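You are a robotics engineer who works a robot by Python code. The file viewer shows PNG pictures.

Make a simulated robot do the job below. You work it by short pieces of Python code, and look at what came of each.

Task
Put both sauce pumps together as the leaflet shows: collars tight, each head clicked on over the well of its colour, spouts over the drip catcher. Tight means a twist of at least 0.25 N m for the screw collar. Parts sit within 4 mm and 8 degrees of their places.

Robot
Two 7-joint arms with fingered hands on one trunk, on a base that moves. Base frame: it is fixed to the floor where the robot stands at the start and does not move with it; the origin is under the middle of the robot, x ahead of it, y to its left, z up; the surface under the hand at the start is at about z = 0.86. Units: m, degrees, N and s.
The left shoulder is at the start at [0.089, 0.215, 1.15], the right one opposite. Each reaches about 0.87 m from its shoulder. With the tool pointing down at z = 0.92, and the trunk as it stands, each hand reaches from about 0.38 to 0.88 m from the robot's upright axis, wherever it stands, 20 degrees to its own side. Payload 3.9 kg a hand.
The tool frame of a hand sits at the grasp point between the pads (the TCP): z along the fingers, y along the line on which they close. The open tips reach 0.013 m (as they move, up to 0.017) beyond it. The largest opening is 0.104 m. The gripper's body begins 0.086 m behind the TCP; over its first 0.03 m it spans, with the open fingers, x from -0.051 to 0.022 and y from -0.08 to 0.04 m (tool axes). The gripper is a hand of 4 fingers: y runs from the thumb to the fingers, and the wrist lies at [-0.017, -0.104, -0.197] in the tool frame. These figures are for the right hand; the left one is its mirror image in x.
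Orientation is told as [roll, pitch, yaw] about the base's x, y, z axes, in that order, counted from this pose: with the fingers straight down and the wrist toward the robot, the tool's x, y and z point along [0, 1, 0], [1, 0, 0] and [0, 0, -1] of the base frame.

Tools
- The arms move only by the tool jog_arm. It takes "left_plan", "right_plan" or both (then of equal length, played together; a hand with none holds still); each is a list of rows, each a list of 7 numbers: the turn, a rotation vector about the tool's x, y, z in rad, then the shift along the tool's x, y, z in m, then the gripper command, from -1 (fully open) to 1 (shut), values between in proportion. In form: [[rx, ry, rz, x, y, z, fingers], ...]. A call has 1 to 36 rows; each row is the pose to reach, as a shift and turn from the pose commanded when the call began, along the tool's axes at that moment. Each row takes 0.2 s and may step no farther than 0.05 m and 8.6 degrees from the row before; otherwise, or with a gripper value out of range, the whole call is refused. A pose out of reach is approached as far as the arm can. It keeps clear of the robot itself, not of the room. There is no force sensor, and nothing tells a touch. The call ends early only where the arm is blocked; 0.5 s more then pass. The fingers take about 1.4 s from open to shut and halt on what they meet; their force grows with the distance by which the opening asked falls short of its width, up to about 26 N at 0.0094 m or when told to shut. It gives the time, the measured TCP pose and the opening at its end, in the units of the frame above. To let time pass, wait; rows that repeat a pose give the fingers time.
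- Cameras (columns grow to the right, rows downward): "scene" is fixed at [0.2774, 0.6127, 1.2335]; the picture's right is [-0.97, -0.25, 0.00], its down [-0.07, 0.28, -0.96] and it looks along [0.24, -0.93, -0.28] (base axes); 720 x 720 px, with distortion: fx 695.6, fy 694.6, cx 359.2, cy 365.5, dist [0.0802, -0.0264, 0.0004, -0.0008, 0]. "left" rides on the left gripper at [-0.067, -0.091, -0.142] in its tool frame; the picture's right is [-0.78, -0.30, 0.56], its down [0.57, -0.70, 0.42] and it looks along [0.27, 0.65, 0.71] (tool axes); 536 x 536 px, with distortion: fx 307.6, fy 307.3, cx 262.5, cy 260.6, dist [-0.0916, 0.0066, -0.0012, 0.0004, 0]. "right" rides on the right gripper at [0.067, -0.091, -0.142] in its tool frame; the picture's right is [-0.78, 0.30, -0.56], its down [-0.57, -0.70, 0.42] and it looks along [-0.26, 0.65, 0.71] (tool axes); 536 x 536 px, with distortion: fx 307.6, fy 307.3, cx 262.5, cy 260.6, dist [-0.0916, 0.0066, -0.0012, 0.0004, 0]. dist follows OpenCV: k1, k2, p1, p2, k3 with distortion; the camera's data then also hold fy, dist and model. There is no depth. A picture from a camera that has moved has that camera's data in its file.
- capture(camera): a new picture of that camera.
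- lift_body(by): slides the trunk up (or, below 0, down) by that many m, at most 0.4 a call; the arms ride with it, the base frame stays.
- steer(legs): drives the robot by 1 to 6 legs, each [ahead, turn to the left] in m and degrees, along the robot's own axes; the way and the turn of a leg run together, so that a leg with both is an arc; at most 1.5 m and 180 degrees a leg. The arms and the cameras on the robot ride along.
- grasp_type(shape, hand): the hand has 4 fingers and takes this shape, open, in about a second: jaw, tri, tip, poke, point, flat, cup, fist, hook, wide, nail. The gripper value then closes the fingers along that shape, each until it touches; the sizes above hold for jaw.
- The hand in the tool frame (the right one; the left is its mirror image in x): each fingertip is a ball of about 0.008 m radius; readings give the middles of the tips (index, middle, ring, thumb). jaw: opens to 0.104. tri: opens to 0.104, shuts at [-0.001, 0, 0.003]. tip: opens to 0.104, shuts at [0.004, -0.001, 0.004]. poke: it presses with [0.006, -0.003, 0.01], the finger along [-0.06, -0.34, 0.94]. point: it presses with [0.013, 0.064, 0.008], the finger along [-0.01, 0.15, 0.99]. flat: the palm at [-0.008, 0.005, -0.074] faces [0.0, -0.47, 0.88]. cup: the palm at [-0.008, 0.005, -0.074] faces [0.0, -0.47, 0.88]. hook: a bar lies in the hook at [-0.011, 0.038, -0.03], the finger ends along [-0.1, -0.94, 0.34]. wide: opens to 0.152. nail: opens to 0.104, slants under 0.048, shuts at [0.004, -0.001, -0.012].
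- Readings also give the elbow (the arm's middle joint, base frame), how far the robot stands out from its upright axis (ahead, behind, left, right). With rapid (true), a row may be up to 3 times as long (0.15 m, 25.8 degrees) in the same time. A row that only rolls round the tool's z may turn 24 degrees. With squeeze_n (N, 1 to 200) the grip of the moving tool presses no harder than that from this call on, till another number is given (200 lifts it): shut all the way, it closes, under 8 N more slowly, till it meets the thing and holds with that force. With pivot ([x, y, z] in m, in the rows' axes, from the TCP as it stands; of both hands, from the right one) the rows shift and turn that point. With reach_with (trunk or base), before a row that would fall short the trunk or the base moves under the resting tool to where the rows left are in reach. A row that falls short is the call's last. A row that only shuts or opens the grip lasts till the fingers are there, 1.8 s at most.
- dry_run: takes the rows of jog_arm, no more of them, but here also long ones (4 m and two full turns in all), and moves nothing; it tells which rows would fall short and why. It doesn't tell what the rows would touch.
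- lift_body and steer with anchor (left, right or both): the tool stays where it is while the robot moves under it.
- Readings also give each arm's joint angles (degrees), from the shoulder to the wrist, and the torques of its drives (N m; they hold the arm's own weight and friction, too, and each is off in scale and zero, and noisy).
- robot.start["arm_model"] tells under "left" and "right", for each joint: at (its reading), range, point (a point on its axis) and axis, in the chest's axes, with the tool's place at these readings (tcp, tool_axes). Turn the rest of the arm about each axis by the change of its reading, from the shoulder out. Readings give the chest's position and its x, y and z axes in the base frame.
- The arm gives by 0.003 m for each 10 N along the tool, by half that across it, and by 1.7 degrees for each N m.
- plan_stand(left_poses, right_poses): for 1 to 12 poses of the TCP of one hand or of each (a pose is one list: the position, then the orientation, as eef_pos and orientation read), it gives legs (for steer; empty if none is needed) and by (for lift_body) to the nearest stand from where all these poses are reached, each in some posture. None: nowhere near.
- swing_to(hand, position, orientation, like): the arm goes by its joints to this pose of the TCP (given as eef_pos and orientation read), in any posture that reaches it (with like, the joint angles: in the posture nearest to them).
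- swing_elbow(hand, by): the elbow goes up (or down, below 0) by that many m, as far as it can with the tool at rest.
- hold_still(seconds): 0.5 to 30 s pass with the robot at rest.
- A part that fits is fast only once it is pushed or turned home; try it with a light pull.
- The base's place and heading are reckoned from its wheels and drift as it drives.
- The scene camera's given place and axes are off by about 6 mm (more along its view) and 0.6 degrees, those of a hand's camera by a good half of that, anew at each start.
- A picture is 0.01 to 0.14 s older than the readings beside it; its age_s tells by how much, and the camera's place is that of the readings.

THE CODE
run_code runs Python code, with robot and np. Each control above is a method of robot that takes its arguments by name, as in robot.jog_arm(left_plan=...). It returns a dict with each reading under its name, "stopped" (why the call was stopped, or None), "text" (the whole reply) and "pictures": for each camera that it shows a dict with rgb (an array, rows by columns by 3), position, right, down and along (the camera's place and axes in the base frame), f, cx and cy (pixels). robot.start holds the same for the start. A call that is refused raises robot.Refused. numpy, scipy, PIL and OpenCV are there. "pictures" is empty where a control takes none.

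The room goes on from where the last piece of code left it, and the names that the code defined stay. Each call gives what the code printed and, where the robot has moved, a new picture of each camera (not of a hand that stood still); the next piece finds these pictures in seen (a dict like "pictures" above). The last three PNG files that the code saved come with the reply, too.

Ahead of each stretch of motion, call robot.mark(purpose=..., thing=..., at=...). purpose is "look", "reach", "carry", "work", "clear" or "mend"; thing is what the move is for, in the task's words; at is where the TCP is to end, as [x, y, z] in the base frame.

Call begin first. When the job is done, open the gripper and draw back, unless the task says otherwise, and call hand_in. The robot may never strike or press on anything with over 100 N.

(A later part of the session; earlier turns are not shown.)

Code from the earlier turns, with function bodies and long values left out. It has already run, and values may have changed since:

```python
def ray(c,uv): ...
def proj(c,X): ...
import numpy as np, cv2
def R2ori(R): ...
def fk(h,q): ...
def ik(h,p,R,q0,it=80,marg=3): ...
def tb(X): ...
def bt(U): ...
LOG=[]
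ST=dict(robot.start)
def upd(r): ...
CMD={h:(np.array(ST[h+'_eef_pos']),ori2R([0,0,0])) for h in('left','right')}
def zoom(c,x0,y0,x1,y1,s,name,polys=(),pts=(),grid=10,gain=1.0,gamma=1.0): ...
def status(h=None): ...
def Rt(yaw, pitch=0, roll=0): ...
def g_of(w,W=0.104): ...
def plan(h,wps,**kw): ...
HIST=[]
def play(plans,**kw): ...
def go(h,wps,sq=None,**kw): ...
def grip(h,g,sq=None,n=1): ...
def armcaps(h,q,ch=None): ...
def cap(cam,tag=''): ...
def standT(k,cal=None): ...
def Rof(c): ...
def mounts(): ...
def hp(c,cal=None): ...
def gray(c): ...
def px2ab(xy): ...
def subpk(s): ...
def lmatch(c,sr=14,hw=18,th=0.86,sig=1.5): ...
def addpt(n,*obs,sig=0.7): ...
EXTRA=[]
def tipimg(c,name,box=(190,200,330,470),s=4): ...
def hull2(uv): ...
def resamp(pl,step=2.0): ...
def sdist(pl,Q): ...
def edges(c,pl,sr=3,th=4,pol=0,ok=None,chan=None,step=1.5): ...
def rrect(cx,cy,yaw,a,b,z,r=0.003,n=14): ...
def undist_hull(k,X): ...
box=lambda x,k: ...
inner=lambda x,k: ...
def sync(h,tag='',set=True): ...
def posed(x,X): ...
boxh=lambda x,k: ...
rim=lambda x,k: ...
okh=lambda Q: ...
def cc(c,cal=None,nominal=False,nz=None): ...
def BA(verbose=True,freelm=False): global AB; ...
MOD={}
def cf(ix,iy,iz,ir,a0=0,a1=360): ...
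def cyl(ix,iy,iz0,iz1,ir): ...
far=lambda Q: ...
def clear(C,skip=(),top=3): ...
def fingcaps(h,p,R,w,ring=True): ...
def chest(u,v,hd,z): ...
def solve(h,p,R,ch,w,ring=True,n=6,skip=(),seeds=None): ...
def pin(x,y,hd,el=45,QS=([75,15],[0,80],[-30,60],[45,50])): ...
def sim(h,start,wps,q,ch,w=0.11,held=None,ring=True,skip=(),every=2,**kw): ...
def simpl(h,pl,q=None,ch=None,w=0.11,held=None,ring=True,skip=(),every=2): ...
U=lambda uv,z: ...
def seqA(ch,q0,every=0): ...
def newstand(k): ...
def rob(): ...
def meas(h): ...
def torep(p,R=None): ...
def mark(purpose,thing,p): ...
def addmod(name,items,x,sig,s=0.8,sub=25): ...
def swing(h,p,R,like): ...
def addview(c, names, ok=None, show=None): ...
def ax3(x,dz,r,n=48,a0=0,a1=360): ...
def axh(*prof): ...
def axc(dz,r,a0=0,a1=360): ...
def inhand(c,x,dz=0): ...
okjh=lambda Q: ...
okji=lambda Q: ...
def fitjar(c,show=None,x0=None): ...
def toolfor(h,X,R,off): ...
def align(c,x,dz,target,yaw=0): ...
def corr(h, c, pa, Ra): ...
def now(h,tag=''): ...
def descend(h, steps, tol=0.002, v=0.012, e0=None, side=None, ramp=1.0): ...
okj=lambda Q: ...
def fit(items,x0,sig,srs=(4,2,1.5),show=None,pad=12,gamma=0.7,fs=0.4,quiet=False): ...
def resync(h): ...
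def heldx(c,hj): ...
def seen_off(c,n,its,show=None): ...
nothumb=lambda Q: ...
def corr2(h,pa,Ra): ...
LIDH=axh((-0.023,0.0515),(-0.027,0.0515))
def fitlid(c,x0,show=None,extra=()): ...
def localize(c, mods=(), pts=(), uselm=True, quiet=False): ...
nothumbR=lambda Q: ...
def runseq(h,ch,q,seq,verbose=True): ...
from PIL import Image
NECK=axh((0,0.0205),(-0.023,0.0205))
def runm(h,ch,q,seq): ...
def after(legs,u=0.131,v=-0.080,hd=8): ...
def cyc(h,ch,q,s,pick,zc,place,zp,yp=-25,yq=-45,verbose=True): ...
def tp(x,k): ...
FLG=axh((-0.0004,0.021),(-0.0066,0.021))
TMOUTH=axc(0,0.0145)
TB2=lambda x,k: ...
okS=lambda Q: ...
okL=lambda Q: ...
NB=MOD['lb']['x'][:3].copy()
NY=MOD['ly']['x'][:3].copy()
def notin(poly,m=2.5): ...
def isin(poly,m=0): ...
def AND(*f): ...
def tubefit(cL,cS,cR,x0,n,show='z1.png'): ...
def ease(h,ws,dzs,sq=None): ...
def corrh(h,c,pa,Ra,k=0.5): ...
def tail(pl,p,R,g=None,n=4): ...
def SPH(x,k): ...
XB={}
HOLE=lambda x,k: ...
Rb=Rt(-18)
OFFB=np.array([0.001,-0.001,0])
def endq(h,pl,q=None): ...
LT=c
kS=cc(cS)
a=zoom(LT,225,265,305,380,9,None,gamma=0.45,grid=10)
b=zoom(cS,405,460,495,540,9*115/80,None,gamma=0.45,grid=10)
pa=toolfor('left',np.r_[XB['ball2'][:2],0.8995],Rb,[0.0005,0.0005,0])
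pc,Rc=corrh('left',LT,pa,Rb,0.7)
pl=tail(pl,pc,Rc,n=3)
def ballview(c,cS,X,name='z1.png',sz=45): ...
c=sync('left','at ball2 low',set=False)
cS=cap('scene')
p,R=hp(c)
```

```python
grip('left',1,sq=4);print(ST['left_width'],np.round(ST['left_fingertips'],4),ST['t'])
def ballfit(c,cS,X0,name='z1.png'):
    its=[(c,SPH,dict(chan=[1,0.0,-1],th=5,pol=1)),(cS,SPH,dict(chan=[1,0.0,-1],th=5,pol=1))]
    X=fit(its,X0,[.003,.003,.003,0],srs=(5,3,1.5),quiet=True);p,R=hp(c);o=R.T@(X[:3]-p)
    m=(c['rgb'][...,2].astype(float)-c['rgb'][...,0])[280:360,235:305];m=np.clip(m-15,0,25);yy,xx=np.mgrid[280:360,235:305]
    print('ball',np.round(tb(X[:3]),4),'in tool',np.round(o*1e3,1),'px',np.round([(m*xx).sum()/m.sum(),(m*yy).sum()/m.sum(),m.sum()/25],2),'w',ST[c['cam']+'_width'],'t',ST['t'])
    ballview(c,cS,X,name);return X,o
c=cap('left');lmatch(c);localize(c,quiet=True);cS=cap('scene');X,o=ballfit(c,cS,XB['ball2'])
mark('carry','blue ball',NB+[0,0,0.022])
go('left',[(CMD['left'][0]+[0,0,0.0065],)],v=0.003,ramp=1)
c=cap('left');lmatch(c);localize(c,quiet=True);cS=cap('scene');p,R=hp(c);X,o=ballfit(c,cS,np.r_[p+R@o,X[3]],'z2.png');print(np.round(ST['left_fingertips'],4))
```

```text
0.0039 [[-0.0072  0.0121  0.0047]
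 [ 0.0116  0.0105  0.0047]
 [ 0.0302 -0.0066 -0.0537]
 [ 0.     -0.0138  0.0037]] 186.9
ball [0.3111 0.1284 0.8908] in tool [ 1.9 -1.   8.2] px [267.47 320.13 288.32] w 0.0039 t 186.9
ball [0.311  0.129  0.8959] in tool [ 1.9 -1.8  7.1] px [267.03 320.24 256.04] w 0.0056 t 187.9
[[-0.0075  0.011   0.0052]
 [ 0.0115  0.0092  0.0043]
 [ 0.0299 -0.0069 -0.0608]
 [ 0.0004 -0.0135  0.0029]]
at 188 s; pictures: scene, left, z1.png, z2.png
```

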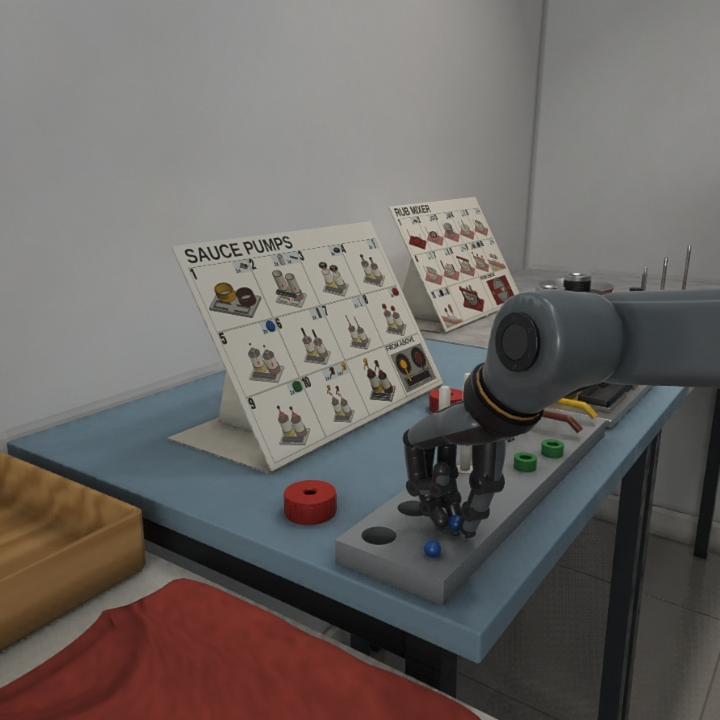

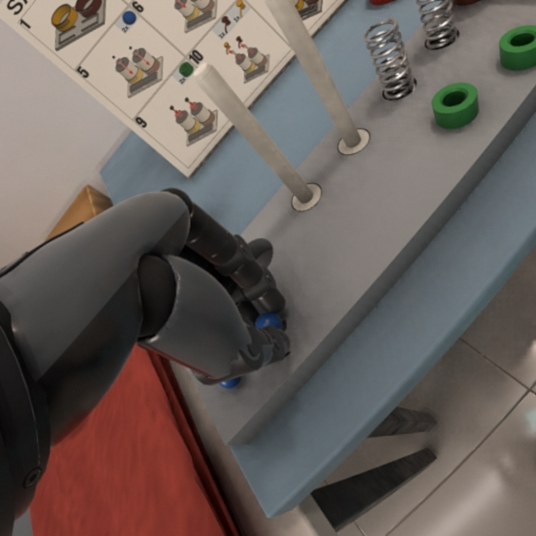

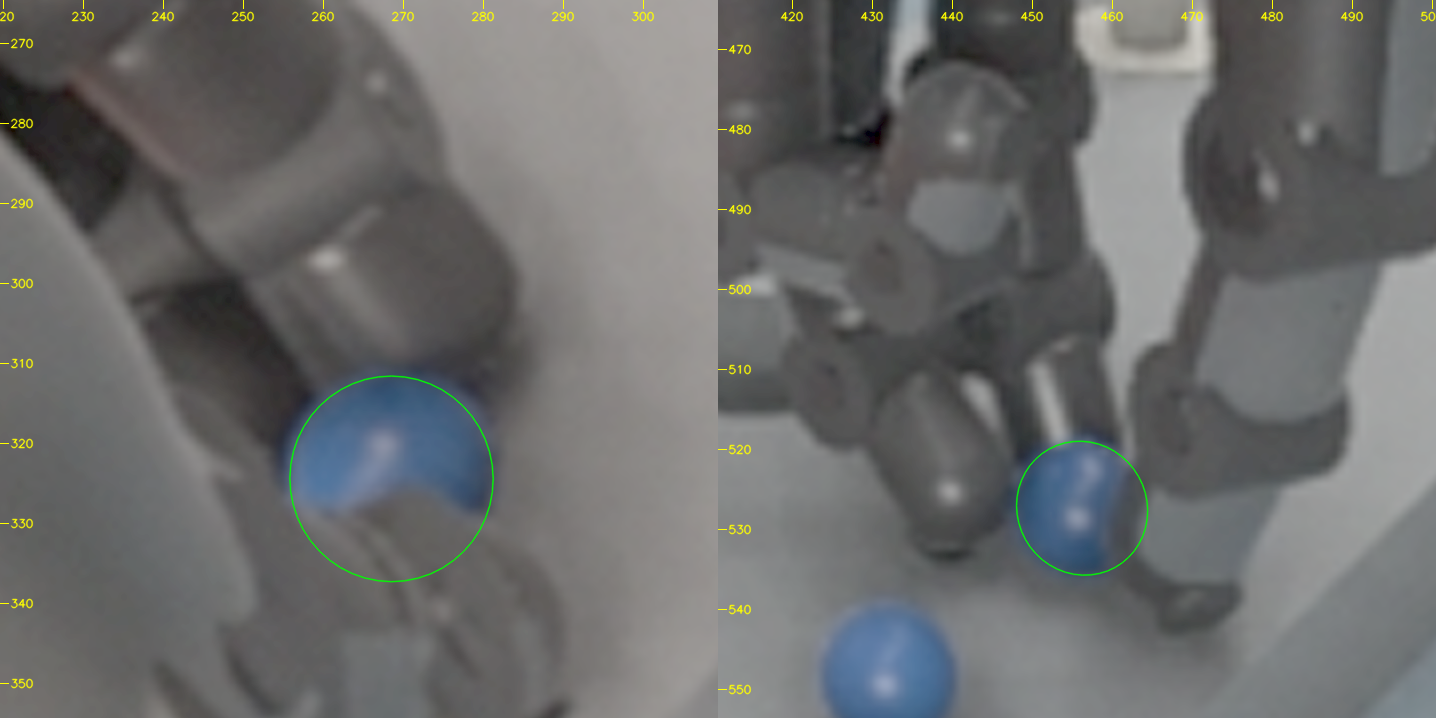

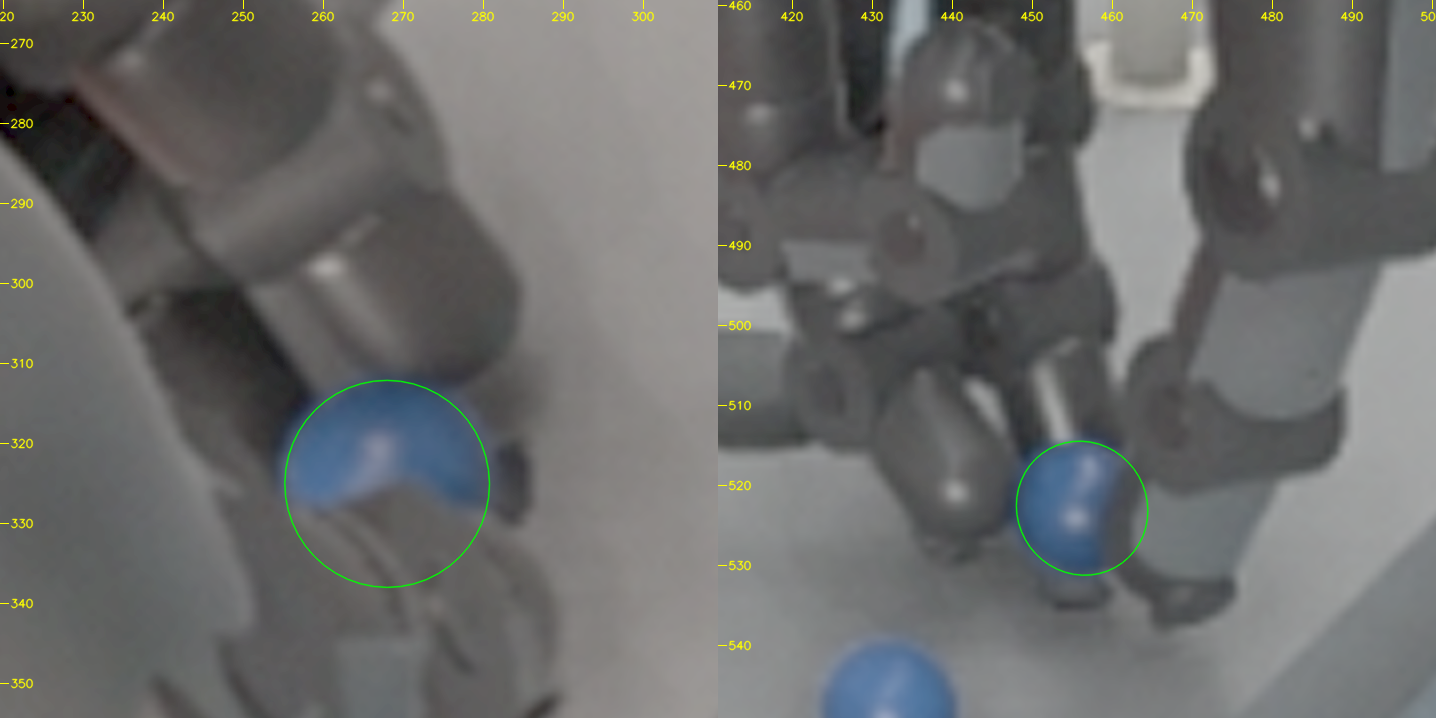

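```python
go('left',[(CMD['left'][0]+[0,0,0.006],)],v=0.0007,ramp=1)
c=cap('left');lmatch(c);localize(c,quiet=True);cS=cap('scene');p,R=hp(c);X,o=ballfit(c,cS,np.r_[p+R@o,X[3]],'z2.png');print(np.round(ST['left_fingertips'],4))
```

```text
ball [0.3121 0.1292 0.9027] in tool [ 1.9 -1.7  7.4] px [267.15 320.27 269.08] w 0.0056 t 190.0
[[-0.0075  0.011   0.0052]
 [ 0.0115  0.0092  0.0043]
 [ 0.0303 -0.0055 -0.0611]
 [ 0.0004 -0.0135  0.0029]]
at 190 s; pictures: scene, left, z2.png
```

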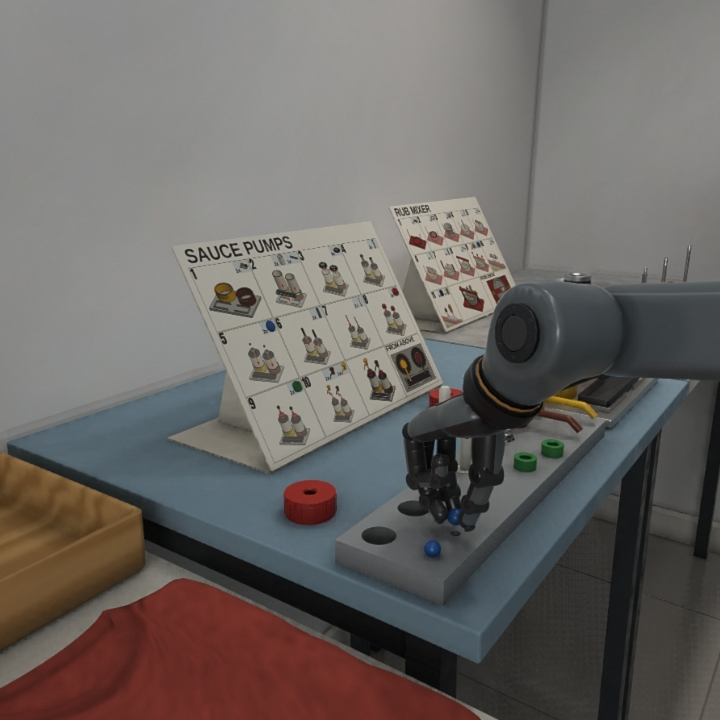

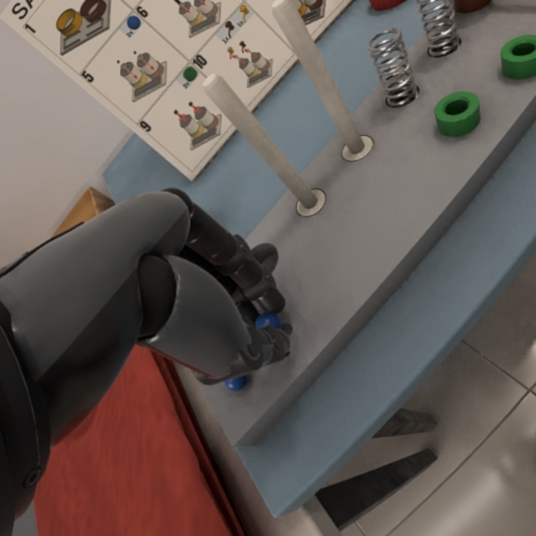

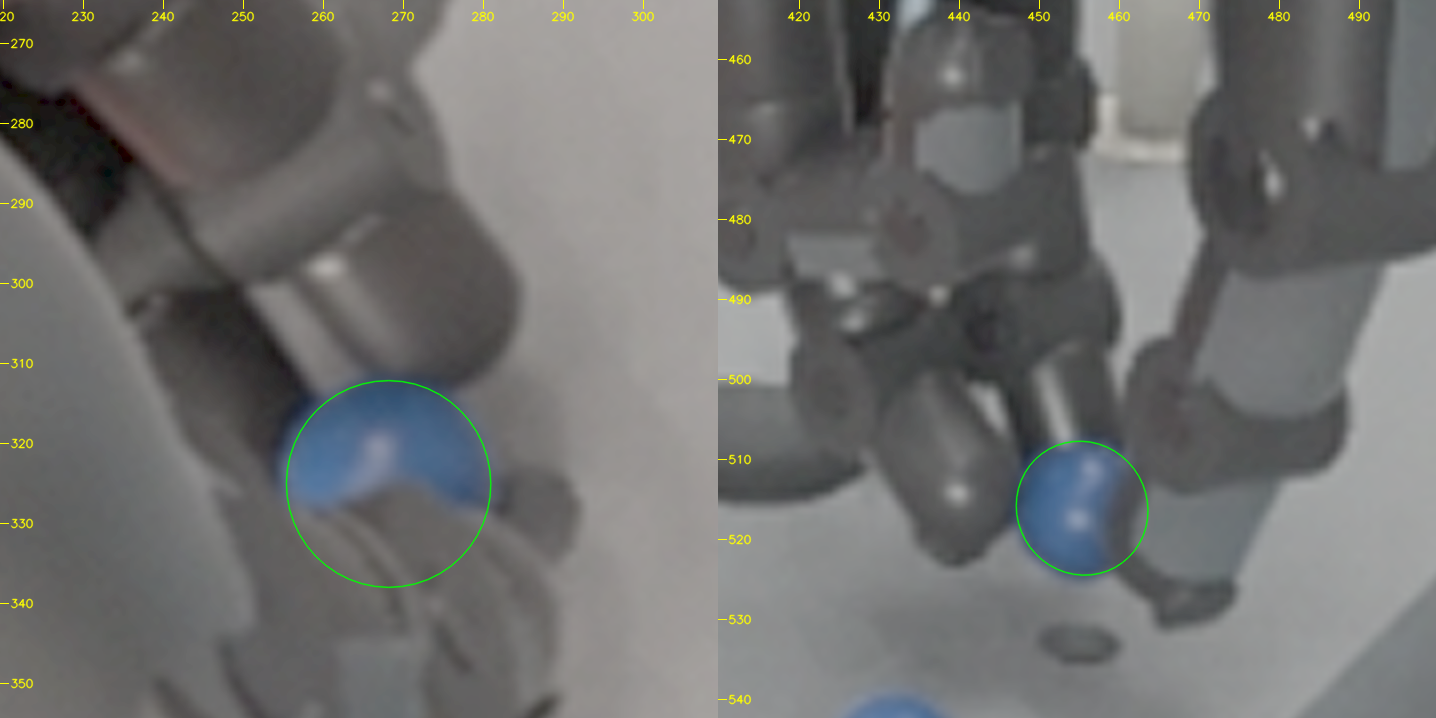

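```python
OB=o.copy();XBALL=X.copy()
c135=LOG[135];lmatch(c135);localize(c135,[('lb',LIDH,dict(pol=1)),('ly',LIDH,dict(pol=1,ok=lambda Q:(Q[:,0]>300)&(Q[:,1]<390)))])
Sx=LOG[130];c129=LOG[129]
its=[(c135,FLG,dict(ok=lambda Q:Q[:,1]<140)),(c129,TMOUTH,dict(pol=1)),(c129,axc(0,0.0205),dict(pol=-1)),(Sx,FLG,dict(ok=lambda Q:(Q[:,1]>278)&(Q[:,0]>566)&(Q[:,0]<588),pol=-1))]
XTB=fit(its,np.r_[NB+[0,0,0.007],0,0],[.002,.002,.002,0,0],srs=(2.5,1.5),show='z1.png');print(np.round(tb(XTB[:3]-NB)*1e3,1))
MB=XTB[:3].copy();MY=NY+[0,0,MB[2]-NB[2]]
Rq=Rt(-45);pa=toolfor('left',MB+[0,0,0.016],Rq,OB);p0,R0_=CMD['left']
pl=plan('left',[(p0+[0,0,0.10],),(bt([0.345,0.06,1.065]),Rt(-24)),(bt([0.39,-0.25,1.085]),Rt(-35)),(pa+bt([0,0.03,0.022]),Rq),(pa+[0,0,0.01],Rq)],v=0.042,blend=0.05,ramp=2.5)
pl=tail(pl,pa,Rq,n=3)
q,s=simpl('left',pl,w=0.012,ring=False,every=3)
```

```text
loc #135 [ 0.1 -0.8  1.3  0.7 -0.3  0.7] lm 23 [('lb', 197, 0.61), ('ly', 117, 0.36)]
fit [ 0.2139 -0.6059  1.0374  0.      0.    ] sd [0.1 0.3 0.2] [(135, 56, 0.26, 0.11), (129, 2, 1.22, -1.22), (130, 15, 0.18, 0.02)]
[ 2.5 -2.6  6.4]
   [0.312 0.126 0.917] [-38.  30.  -1. 120.  21. -43.  10.] 0.0001 [-0.11  0.24  1.2 ] [(0.046, 'fing', 'pist1'), (0.047, 'fing', 'pist1')]
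   [0.319 0.111 1.013] [-40.  35.   5. 135.  26. -56.  14.] 0.0 [-0.11  0.27  1.22] [(0.047, 'fing', 'pist1'), (0.052, 'fing', 'pist1')]
   [0.351 0.018 1.067] [-23.  40.  -4. 138.  24. -69.  22.] 0.0 [-0.02  0.27  1.19] [(0.052, 'fing', 'pist2'), (0.053, 'fing', 'pist1')]
   [ 0.369 -0.102  1.075] [ -2.  36. -22. 131.  15. -78.  30.] 0.0 [0.06 0.21 1.16] [(0.094, 'thumbtip', 'pist2'), (0.097, 'fing', 'pist2')]
   [ 0.386 -0.223  1.083] [ 16.  26. -35. 117.  12. -82.  34.] 0.0 [0.14 0.12 1.15] [(0.085, 'fing', 'lidY'), (0.09, 'fing', 'jarY')]
   [ 0.4   -0.345  1.084] [ 33.  14. -42.  97.  13. -78.  35.] 0.0 [0.18 0.03 1.18] [(0.033, 'thumbtip', 'tubeY'), (0.034, 'fing', 'tubeY')]
   [ 0.412 -0.464  1.08 ] [ 50.   1. -45.  68.  17. -67.  35.] 0.0001 [ 0.2  -0.07  1.23] [(0.03, 'fing', 'tubeB'), (0.031, 'fing', 'tubeB')]
   [ 0.413 -0.494  1.066] [ 55.  -4. -46.  56.  18. -62.  35.] 0.0001 [ 0.19 -0.1   1.25] [(0.015, 'fing', 'tubeB'), (0.015, 'fing', 'tubeB')]
   [ 0.413 -0.494  1.061] [ 55.  -4. -47.  55.  18. -61.  35.] 0.0 [ 0.19 -0.1   1.25] [(0.01, 'fing', 'tubeB'), (0.01, 'fing', 'tubeB')]
worst (0.01, 'fing', 'tubeB', 23) emax 0.0001 q [ 55.  -4. -47.  55.  18. -61.  35.]
at 190 s; pictures: z1.png
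```

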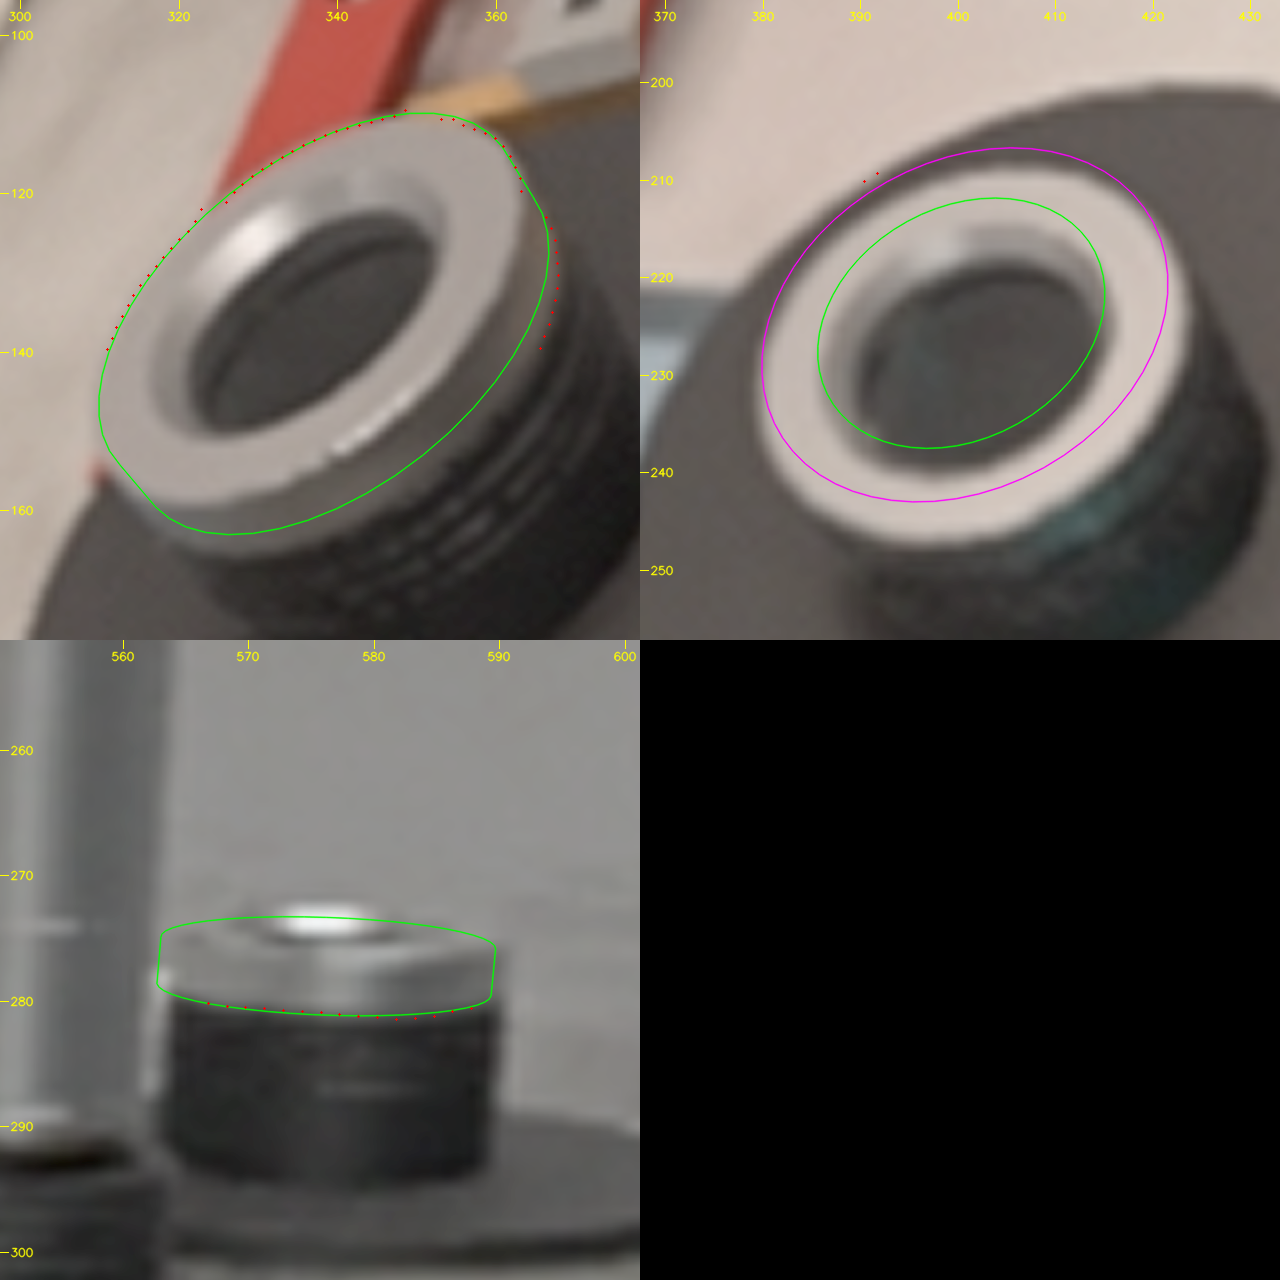

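```python
FTOP=axc(0,0.0207)
c132=LOG[132];lmatch(c132)
for c_ in (c129,c132,c135):localize(c_)
Sx=LOG[136];Rn=cap('right','obs');localize(Rn,pts=[('collarR',(141.4,18.1)),('baseFL',(85.1,72.9)),('baseFR',(215.4,181.4))],uselm=False)
its=[(c129,LIDH,dict(pol=1)),(c132,LIDH,dict(pol=1)),(c135,LIDH,dict(pol=1)),(LOG[130],LIDH,dict(pol=1,ok=lambda Q:(Q[:,1]>298.5)&(Q[:,0]>568)&(Q[:,0]<603))),(LOG[130],NECK,dict(pol=1,ok=lambda Q:(Q[:,1]<287)&(Q[:,1]>281)))]
x=fit(its,MOD['lb']['x'],[.002,.002,.001,0,0],srs=(3,1.5),show='z2.png');print('lb',np.round(tb(x[:3]-NB)*1e3,1))
its=[(c129,FTOP,dict(pol=1)),(c132,FTOP,dict(pol=1)),(c135,FTOP,dict(pol=1,ok=lambda Q:(Q[:,1]>140)|(Q[:,0]>355))),(LOG[130],FLG,dict(ok=lambda Q:(Q[:,1]>278)&(Q[:,0]>566)&(Q[:,0]<588),pol=-1))]
XTB=fit(its,np.r_[NB+[0,0,0.007],0,0],[.002,.002,.002,0,0],srs=(3,1.5),show='z1.png');print('tube B',np.round(tb(XTB[:3]-NB)*1e3,1))
```

```text
loc #129 [ 0.5  0.1  0.8  0.5 -2.3 -0.3] lm 47 []
  loc #132 [ 0.2 -0.3  0.2 -0.1 -0.8 -0.7] lm 46 []
  loc #135 [ 0.2 -0.3  0.9 -0.1 -1.7 -0.4] lm 23 []
  loc #149 [ 0.  -0.  -0.  -0.3  0.5  0.3] lm 0 []
fit [ 0.2124 -0.601   1.0311  0.     -0.    ] sd [0.  0.1 0.1] [(129, 196, 0.18, 0.18), (132, 201, 0.28, 0.28), (135, 189, 0.15, 0.04), (130, 24, 0.21, 0.21), (130, 8, 0.26, 0.26)]
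lb [-0.6  1.5  0.1]
fit [ 0.2127 -0.6015  1.0383  0.      0.    ] sd [0.1 0.1 0.1] [(129, 83, 0.48, -0.48), (132, 84, 0.58, -0.58), (135, 58, 0.18, -0.09), (130, 14, 0.18, 0.18)]
tube B [-0.2  1.1  7.4]
at 190 s; pictures: z2.png, z1.png
```

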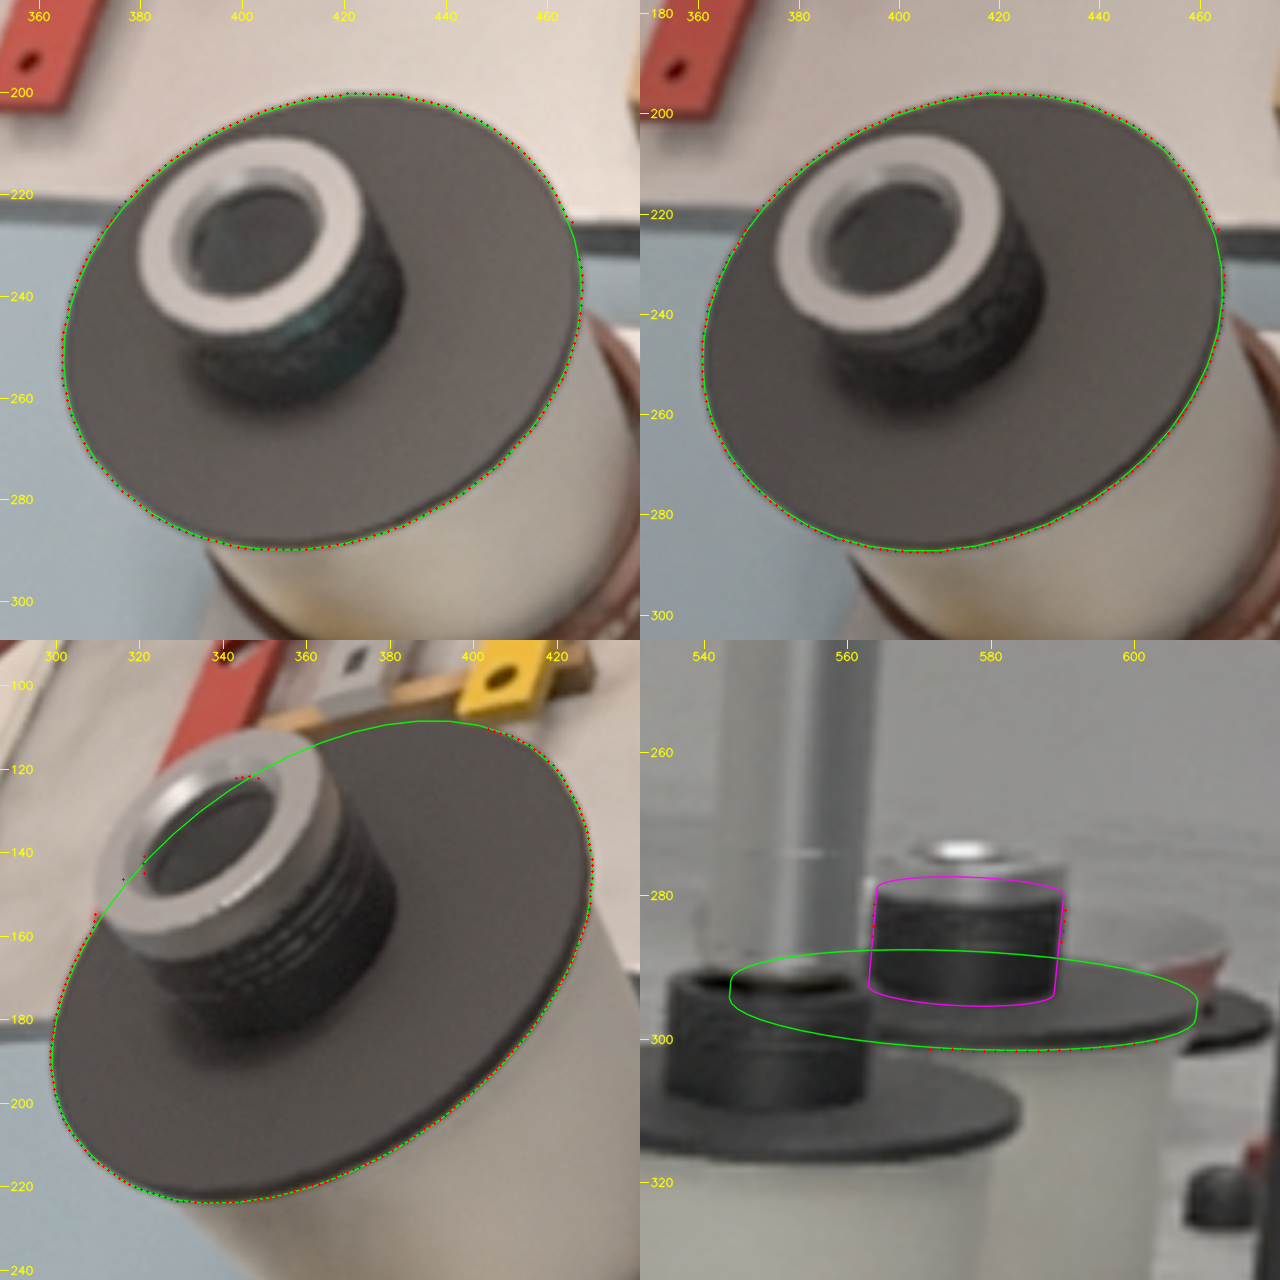

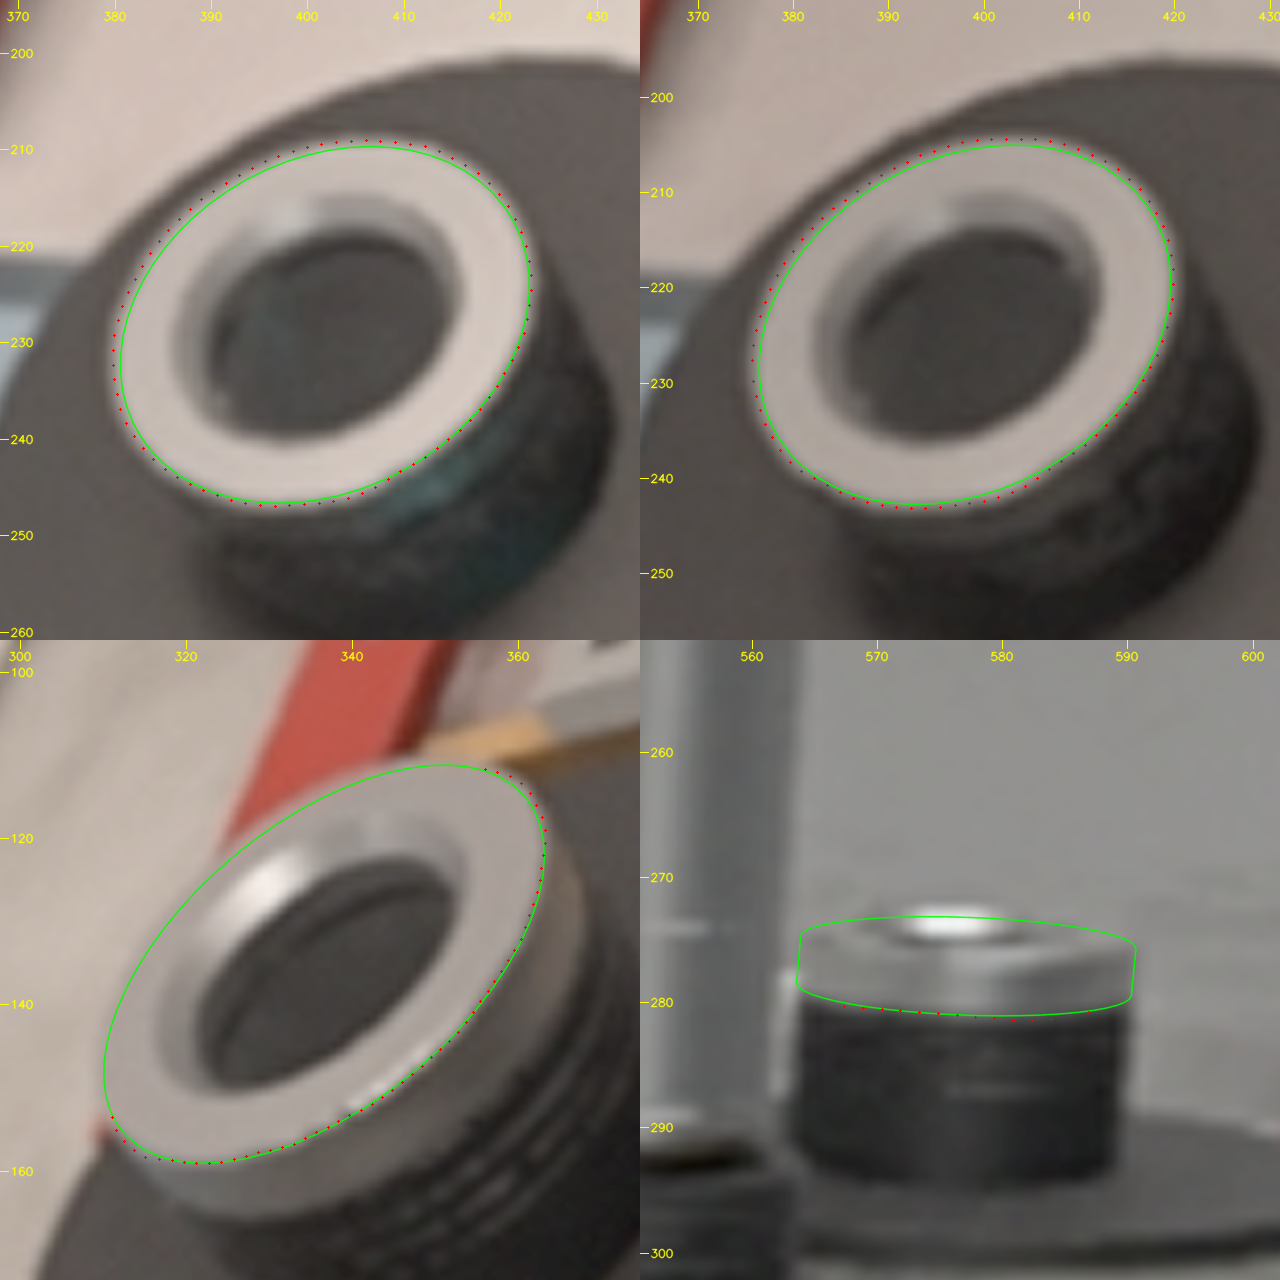

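```python
MOD['lb']['x']=x.copy();NB=x[:3].copy();EXTRA[:]=[e for e in EXTRA if e['m']!='lb'];MOD['lb']['mu']=x.copy()
MB=XTB[:3].copy();MY=NY+[0,0,0.0072]
pa=toolfor('left',MB+[0,0,0.014],Rq,OB)
pl=plan('left',[(p0+[0,0,0.10],),(bt([0.345,0.06,1.065]),Rt(-24)),(bt([0.39,-0.25,1.085]),Rt(-35)),(pa+bt([0,0.03,0.024]),Rq),(pa+[0,0,0.01],Rq)],v=0.042,blend=0.05,ramp=2.5)
pl=tail(pl,pa,Rq,n=3)
mark('carry','blue ball',pa)
play({'left':pl})
c=sync('left','ball over tube B',set=False);cS=cap('scene');cR=cap('right');status('left')
localize(c,[('lb',LIDH,dict(pol=1,ok=lambda Q:(Q[:,0]>300)&(Q[:,1]<400))),('ly',LIDH,dict(pol=1))])
p,R=hp(c);X,o=ballfit(c,cS,np.r_[p+R@OB,XBALL[3]]);print('ball - mouth',np.round(tb(X[:3]-MB)*1e3,1))
```

```text
left #150 true [ 0.2118 -0.602   1.0605] tb [ 0.4101 -0.4889  1.0605] ori [  0.07   0.15 -65.6 ] err [0.2 1.8 0.7] [ 0.17 -0.   -0.  ] w 0.0056
left p [ 0.2115 -0.6036  1.0597] tb [ 0.4104 -0.4906  1.0597] ori [0.0, 0.1, -65.4] w 0.0056 err mm [-0.1  0.2 -0. ] deg [0.12 0.04 0.05]
   q [58.2, 2.5, -57.6, 59.7, 26.4, -59.6, 42.6] elb [ 0.22  -0.075  1.256] tq [18.51, 0.7, 7.9, 5.63, -1.52, 0.72, 0.22]
   t 195.1 stopped None chest [-0.1744, -0.0553, 1.4028] [-0.1751, -0.056, -41.4]
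  loc #150 [-0.5 -0.8 -2.   0.6 -3.3 -0.6] lm 14 [('lb', 111, 0.26), ('ly', 146, 0.13)]
ball [ 0.4091 -0.4869  1.0527] in tool [ 1.4 -2.7  5.8] px [268.23 320.55 146.68] w 0.0056 t 195.1
ball - mouth [-1.7  1.2 14.4]
at 195 s; pictures: scene, left, z1.png
```

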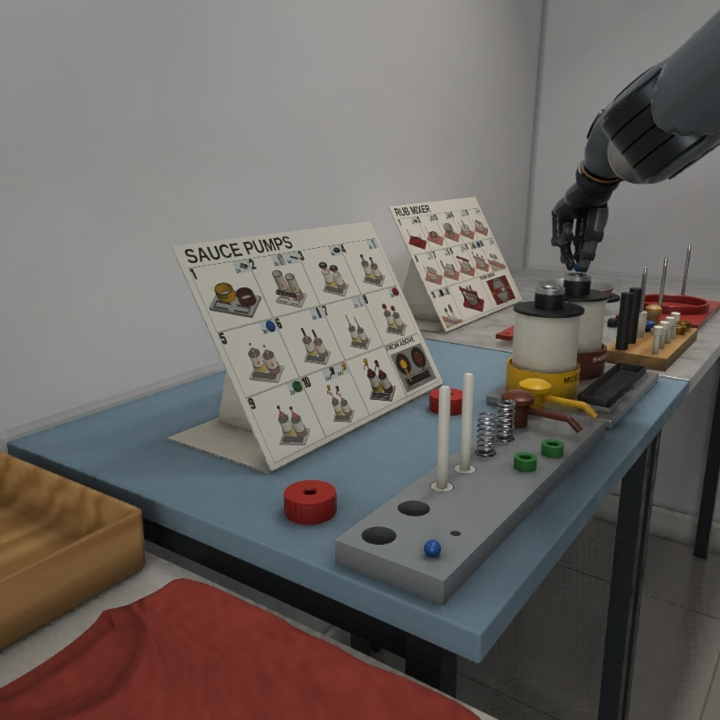

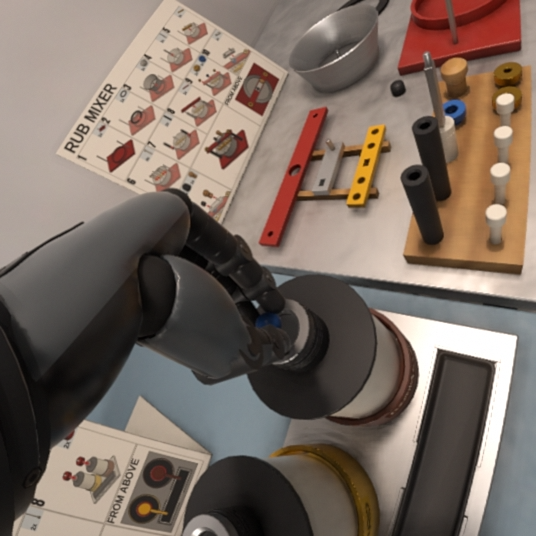

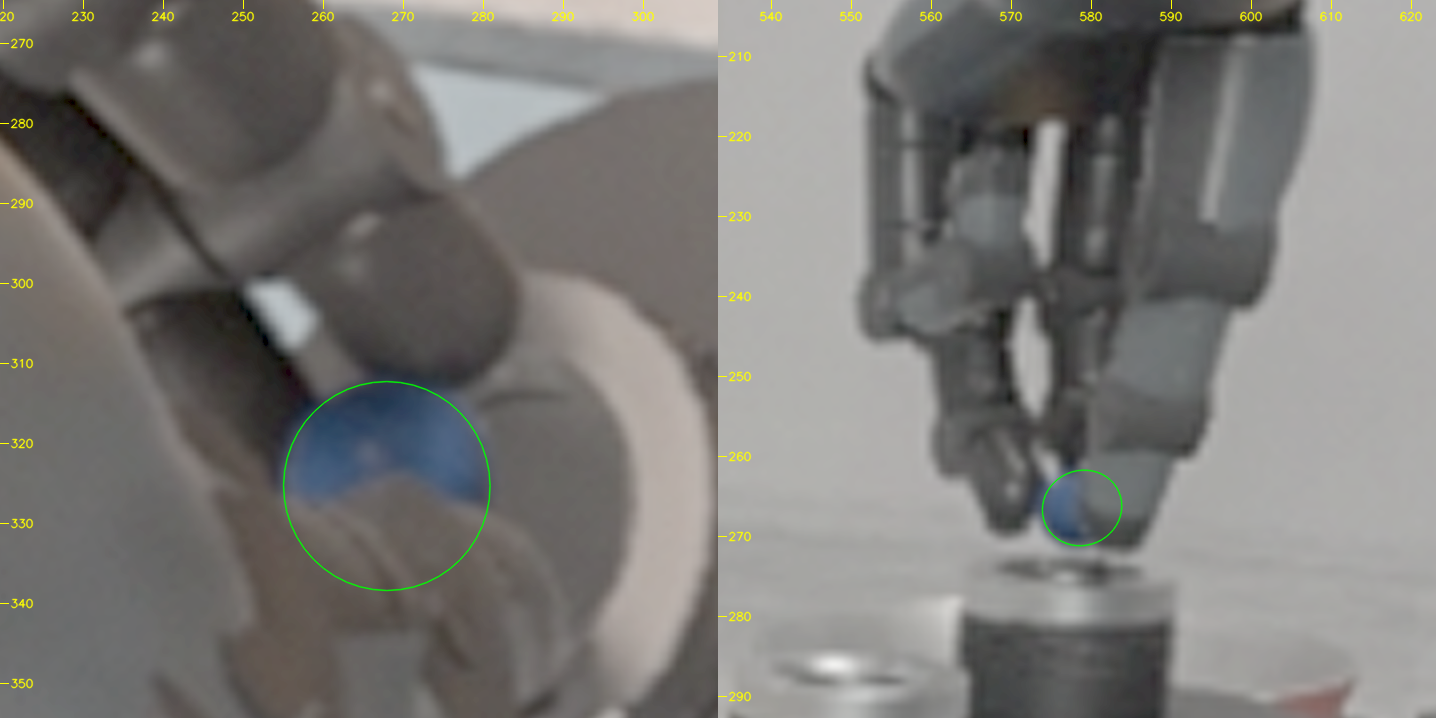

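```python
p,R=CMD['left']
play({'left':[(p+[0,0,-0.002],R,1),(p+[0,0,-0.0035],R,1),(p+[0,0,-0.0035],R,g_of(0.007)),(p+[0,0,-0.0035],R,g_of(0.011)),(p+[0,0,-0.0035],R,g_of(0.016)),(p+[0,0,-0.0035],R,g_of(0.023)),(p+[0,0,-0.0035],R,g_of(0.03))]})
c=sync('left','ball released',set=False);cS=cap('scene');ballview(c,cS,X)
```

```text
left #153 true [ 0.21   -0.6032  1.0553] tb [ 0.4088 -0.4907  1.0553] ori [  0.01   0.17 -65.66] err [-1.7  0.6 -1. ] [ 0.16  0.06 -0.06] w 0.03
at 198 s; pictures: scene, left, z1.png
```

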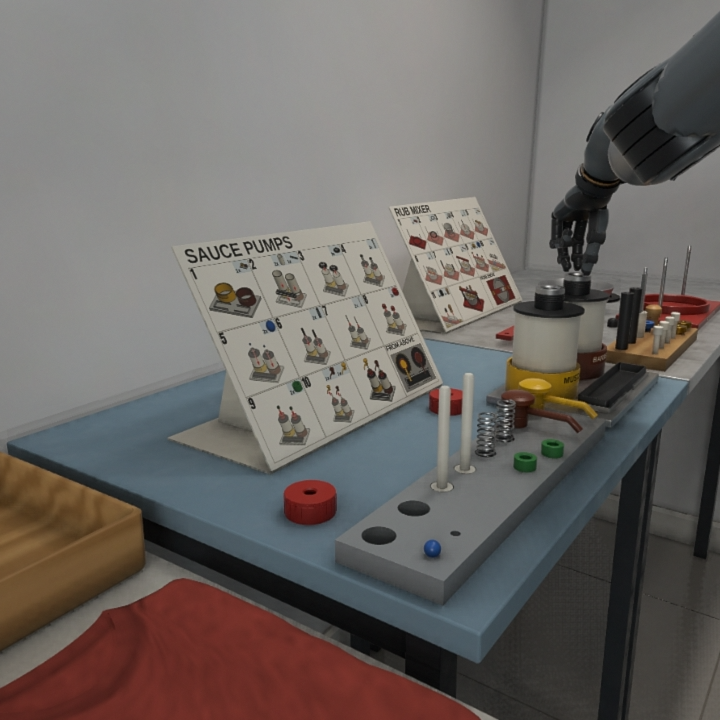

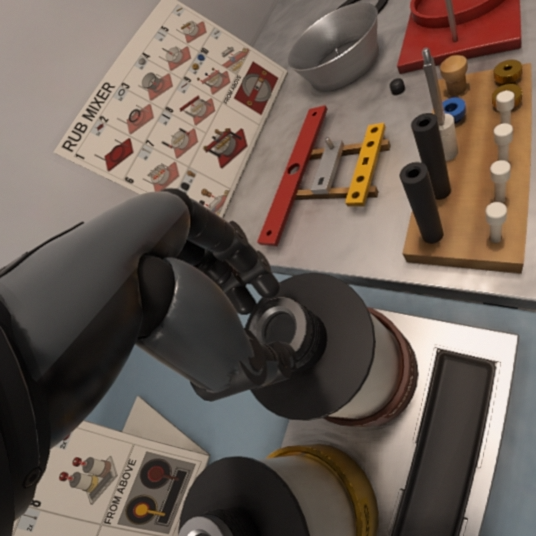

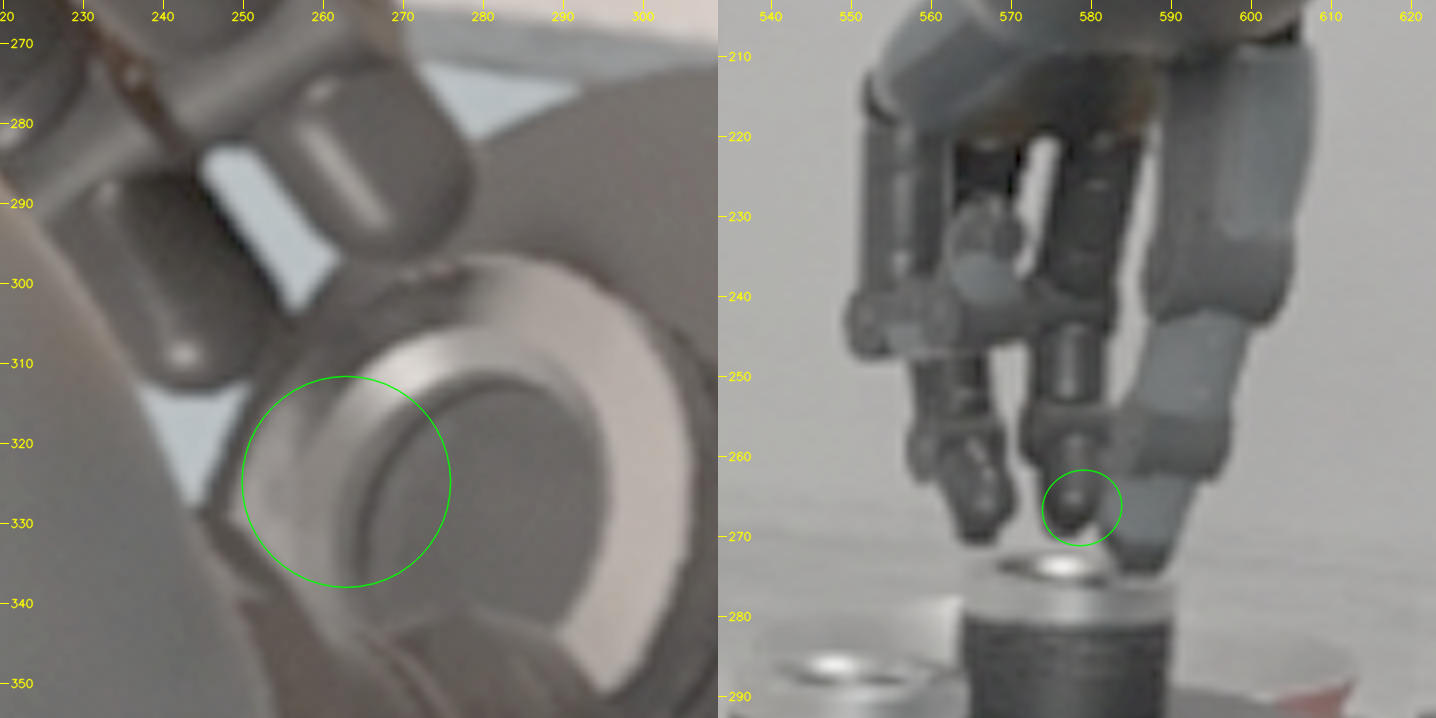

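```python
def ikw(h,p,R,seed):
    ch=rob();return ik(h,ch[1].T@(p-ch[0]),ch[1].T@R,seed)
def simj(h,qa,qb,w=0.03,n=10,verbose=True):
    ch=rob();worst=(9,)
    for f in np.linspace(0,1,n+1):
        q=qa+(qb-qa)*f;p,R,_,_=fk(h,q);p=ch[0]+ch[1]@p;R=ch[1]@R;cl=clear(armcaps(h,q,ch)+fingcaps(h,p,R,w,False),top=1);worst=min(worst,cl[0])
        if verbose:print('  ',np.round(tb(p),3),np.round(R2ori(R)),cl)
    print(worst)
q0=np.array(ST['left_joint angles']);p0,R0_=CMD['left']
qa,_=ikw('left',p0+[0,0,0.05],R0_,q0)
hov=toolfor('left',np.r_[XB['ball1'][:2],0.918],Rb,OFFB)
qb,e=ikw('left',hov+[0,0,0.12],Rb,[-20,-5,28,130,28,-80,-35]);print(np.round(qb),e)
simj('left',qa,qb)
pl=plan('left',[(p0+[0,0,0.035],),(bt([0.39,-0.25,1.085]),Rt(-38)),(bt([0.34,0.13,1.055]),Rt(-28)),(hov+[0,0,0.08],Rb),(hov+[0,0,0.012],Rb)],v=0.047,blend=0.04,ramp=2.5);print(endq('left',pl))
```

```text
[-20.  -5.  32. 136.  26. -85. -28.] 7.490245810819504e-05
   [ 0.41  -0.491  1.106] [ -0.  -0. -66.] [(0.054, 'thumbtip', 'tubeB')]
   [ 0.385 -0.483  1.105] [ -7.   1. -69.] [(0.054, 'fing', 'tubeB')]
   [ 0.378 -0.463  1.109] [-14.   0. -71.] [(0.056, 'fing', 'tubeB')]
   [ 0.385 -0.429  1.113] [-19.  -2. -70.] [(0.065, 'fing', 'tubeB')]
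   [ 0.402 -0.379  1.11 ] [-23.  -4. -68.] [(0.057, 'thumbtip', 'tubeY')]
   [ 0.42  -0.312  1.1  ] [-25.  -6. -64.] [(0.053, 'fing', 'tubeY')]
   [ 0.431 -0.23   1.082] [-24.  -7. -58.] [(0.085, 'fing', 'lidY')]
   [ 0.43  -0.135  1.061] [-21.  -7. -53.] [(0.101, 'thumb', 'pist2')]
   [ 0.41  -0.033  1.043] [-16.  -6. -48.] [(0.025, 'thumbtip', 'pist2')]
   [0.371 0.072 1.033] [ -9.  -4. -43.] [(0.021, 'fing', 'pist1')]
   [0.313 0.171 1.038] [  0.  -0. -39.] [(0.104, 'fing', 'pist1')]
(0.021, 'fing', 'pist1')
(array([-45.,  55.,  -4., 118.,  21., -28.,  32.]), np.float64(0.0001), 20)
at 198 s; pictures: none, as the robot has not moved
```

```python
qb,e=ikw('left',hov+[0,0,0.155],Rb,[-20,-2,28,130,28,-80,-32]);print(np.round(qb),e);simj('left',qa,qb,verbose=False)
mark('reach','blue ball',hov)
go('left',[(p0+[0,0,0.05],)],v=0.03,ramp=1)
t0=ST['t'];r=swing('left',hov+[0,0,0.155],Rb,qb);print(ST['t']-t0);HIST.append({k:v for k,v in r.items() if k!='pictures'})
status('left')
if not r['stopped']:
    pl=plan('left',[(hov+[0,0,0.012],Rb,g_of(0.023))],v=0.045,ramp=1.5);pl=tail(pl,hov,Rb,n=2);play({'left':pl})
    c=sync('left','over ball1',set=False);lmatch(c);localize(c);status('left');LT=c;cS=cap('scene')
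    X,o=ballfit(c,cS,XB['ball1']);print(np.round(tb(X[:3]-XB['ball1'][:3])*1e3,1))
```

```text
[-20.  -1.  33. 140.  28. -90. -23.] 0.00019916659413553433
(0.047, 'thumbtip', 'pist2')
stopped None
3.3000000000000114
left p [0.3532 0.0499 1.0729] tb [0.3131 0.171  1.0729] ori [0.2, 0.1, -38.4] w 0.0301 err mm [-0.3  0.1 -0.1] deg [ 0.24 -0.05  0.05]
   q [-26.8, 7.5, 29.1, 140.0, 33.4, -83.5, -15.6] elb [-0.092  0.155  1.139] tq [2.04, 4.02, 3.15, 8.44, -0.68, 0.73, 0.16]
   t 201.9 stopped None chest [-0.1741, -0.0553, 1.4026] [-0.1751, -0.056, -41.4]
left #155 true [0.3522 0.0493 0.9192] tb [0.3123 0.17   0.9192] ori [ -0.07   0.05 -38.63] err [-1.4 -0.6  1.2] [-0.03  0.08 -0.03] w 0.0235
  loc #155 [ 0.4  0.2  0.5 -0.1 -1.   0.5] lm 20 []
left p [0.3518 0.0495 0.9189] tb [0.3119 0.1701 0.9189] ori [0.1, 0.1, -38.4] w 0.0235 err mm [-1.7 -0.4  0.9] deg [0.16 0.01 0.05]
   q [-34.2, 12.1, 15.3, 118.8, 31.3, -53.7, -17.3] elb [-0.12   0.174  1.156] tq [0.21, 3.88, 4.41, 8.62, -0.77, 0.85, 0.18]
   t 203.7 stopped None chest [-0.1736, -0.0561, 1.4025] [-0.1751, -0.056, -41.4]
ball [0.3125 0.1723 0.8898] in tool [ 1.9 -0.7 30. ] px [286.88 331.39 352.  ] w 0.0235 t 203.7
[-0.3  0.  -0.1]
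at 204 s; pictures: scene, left, z1.png
```

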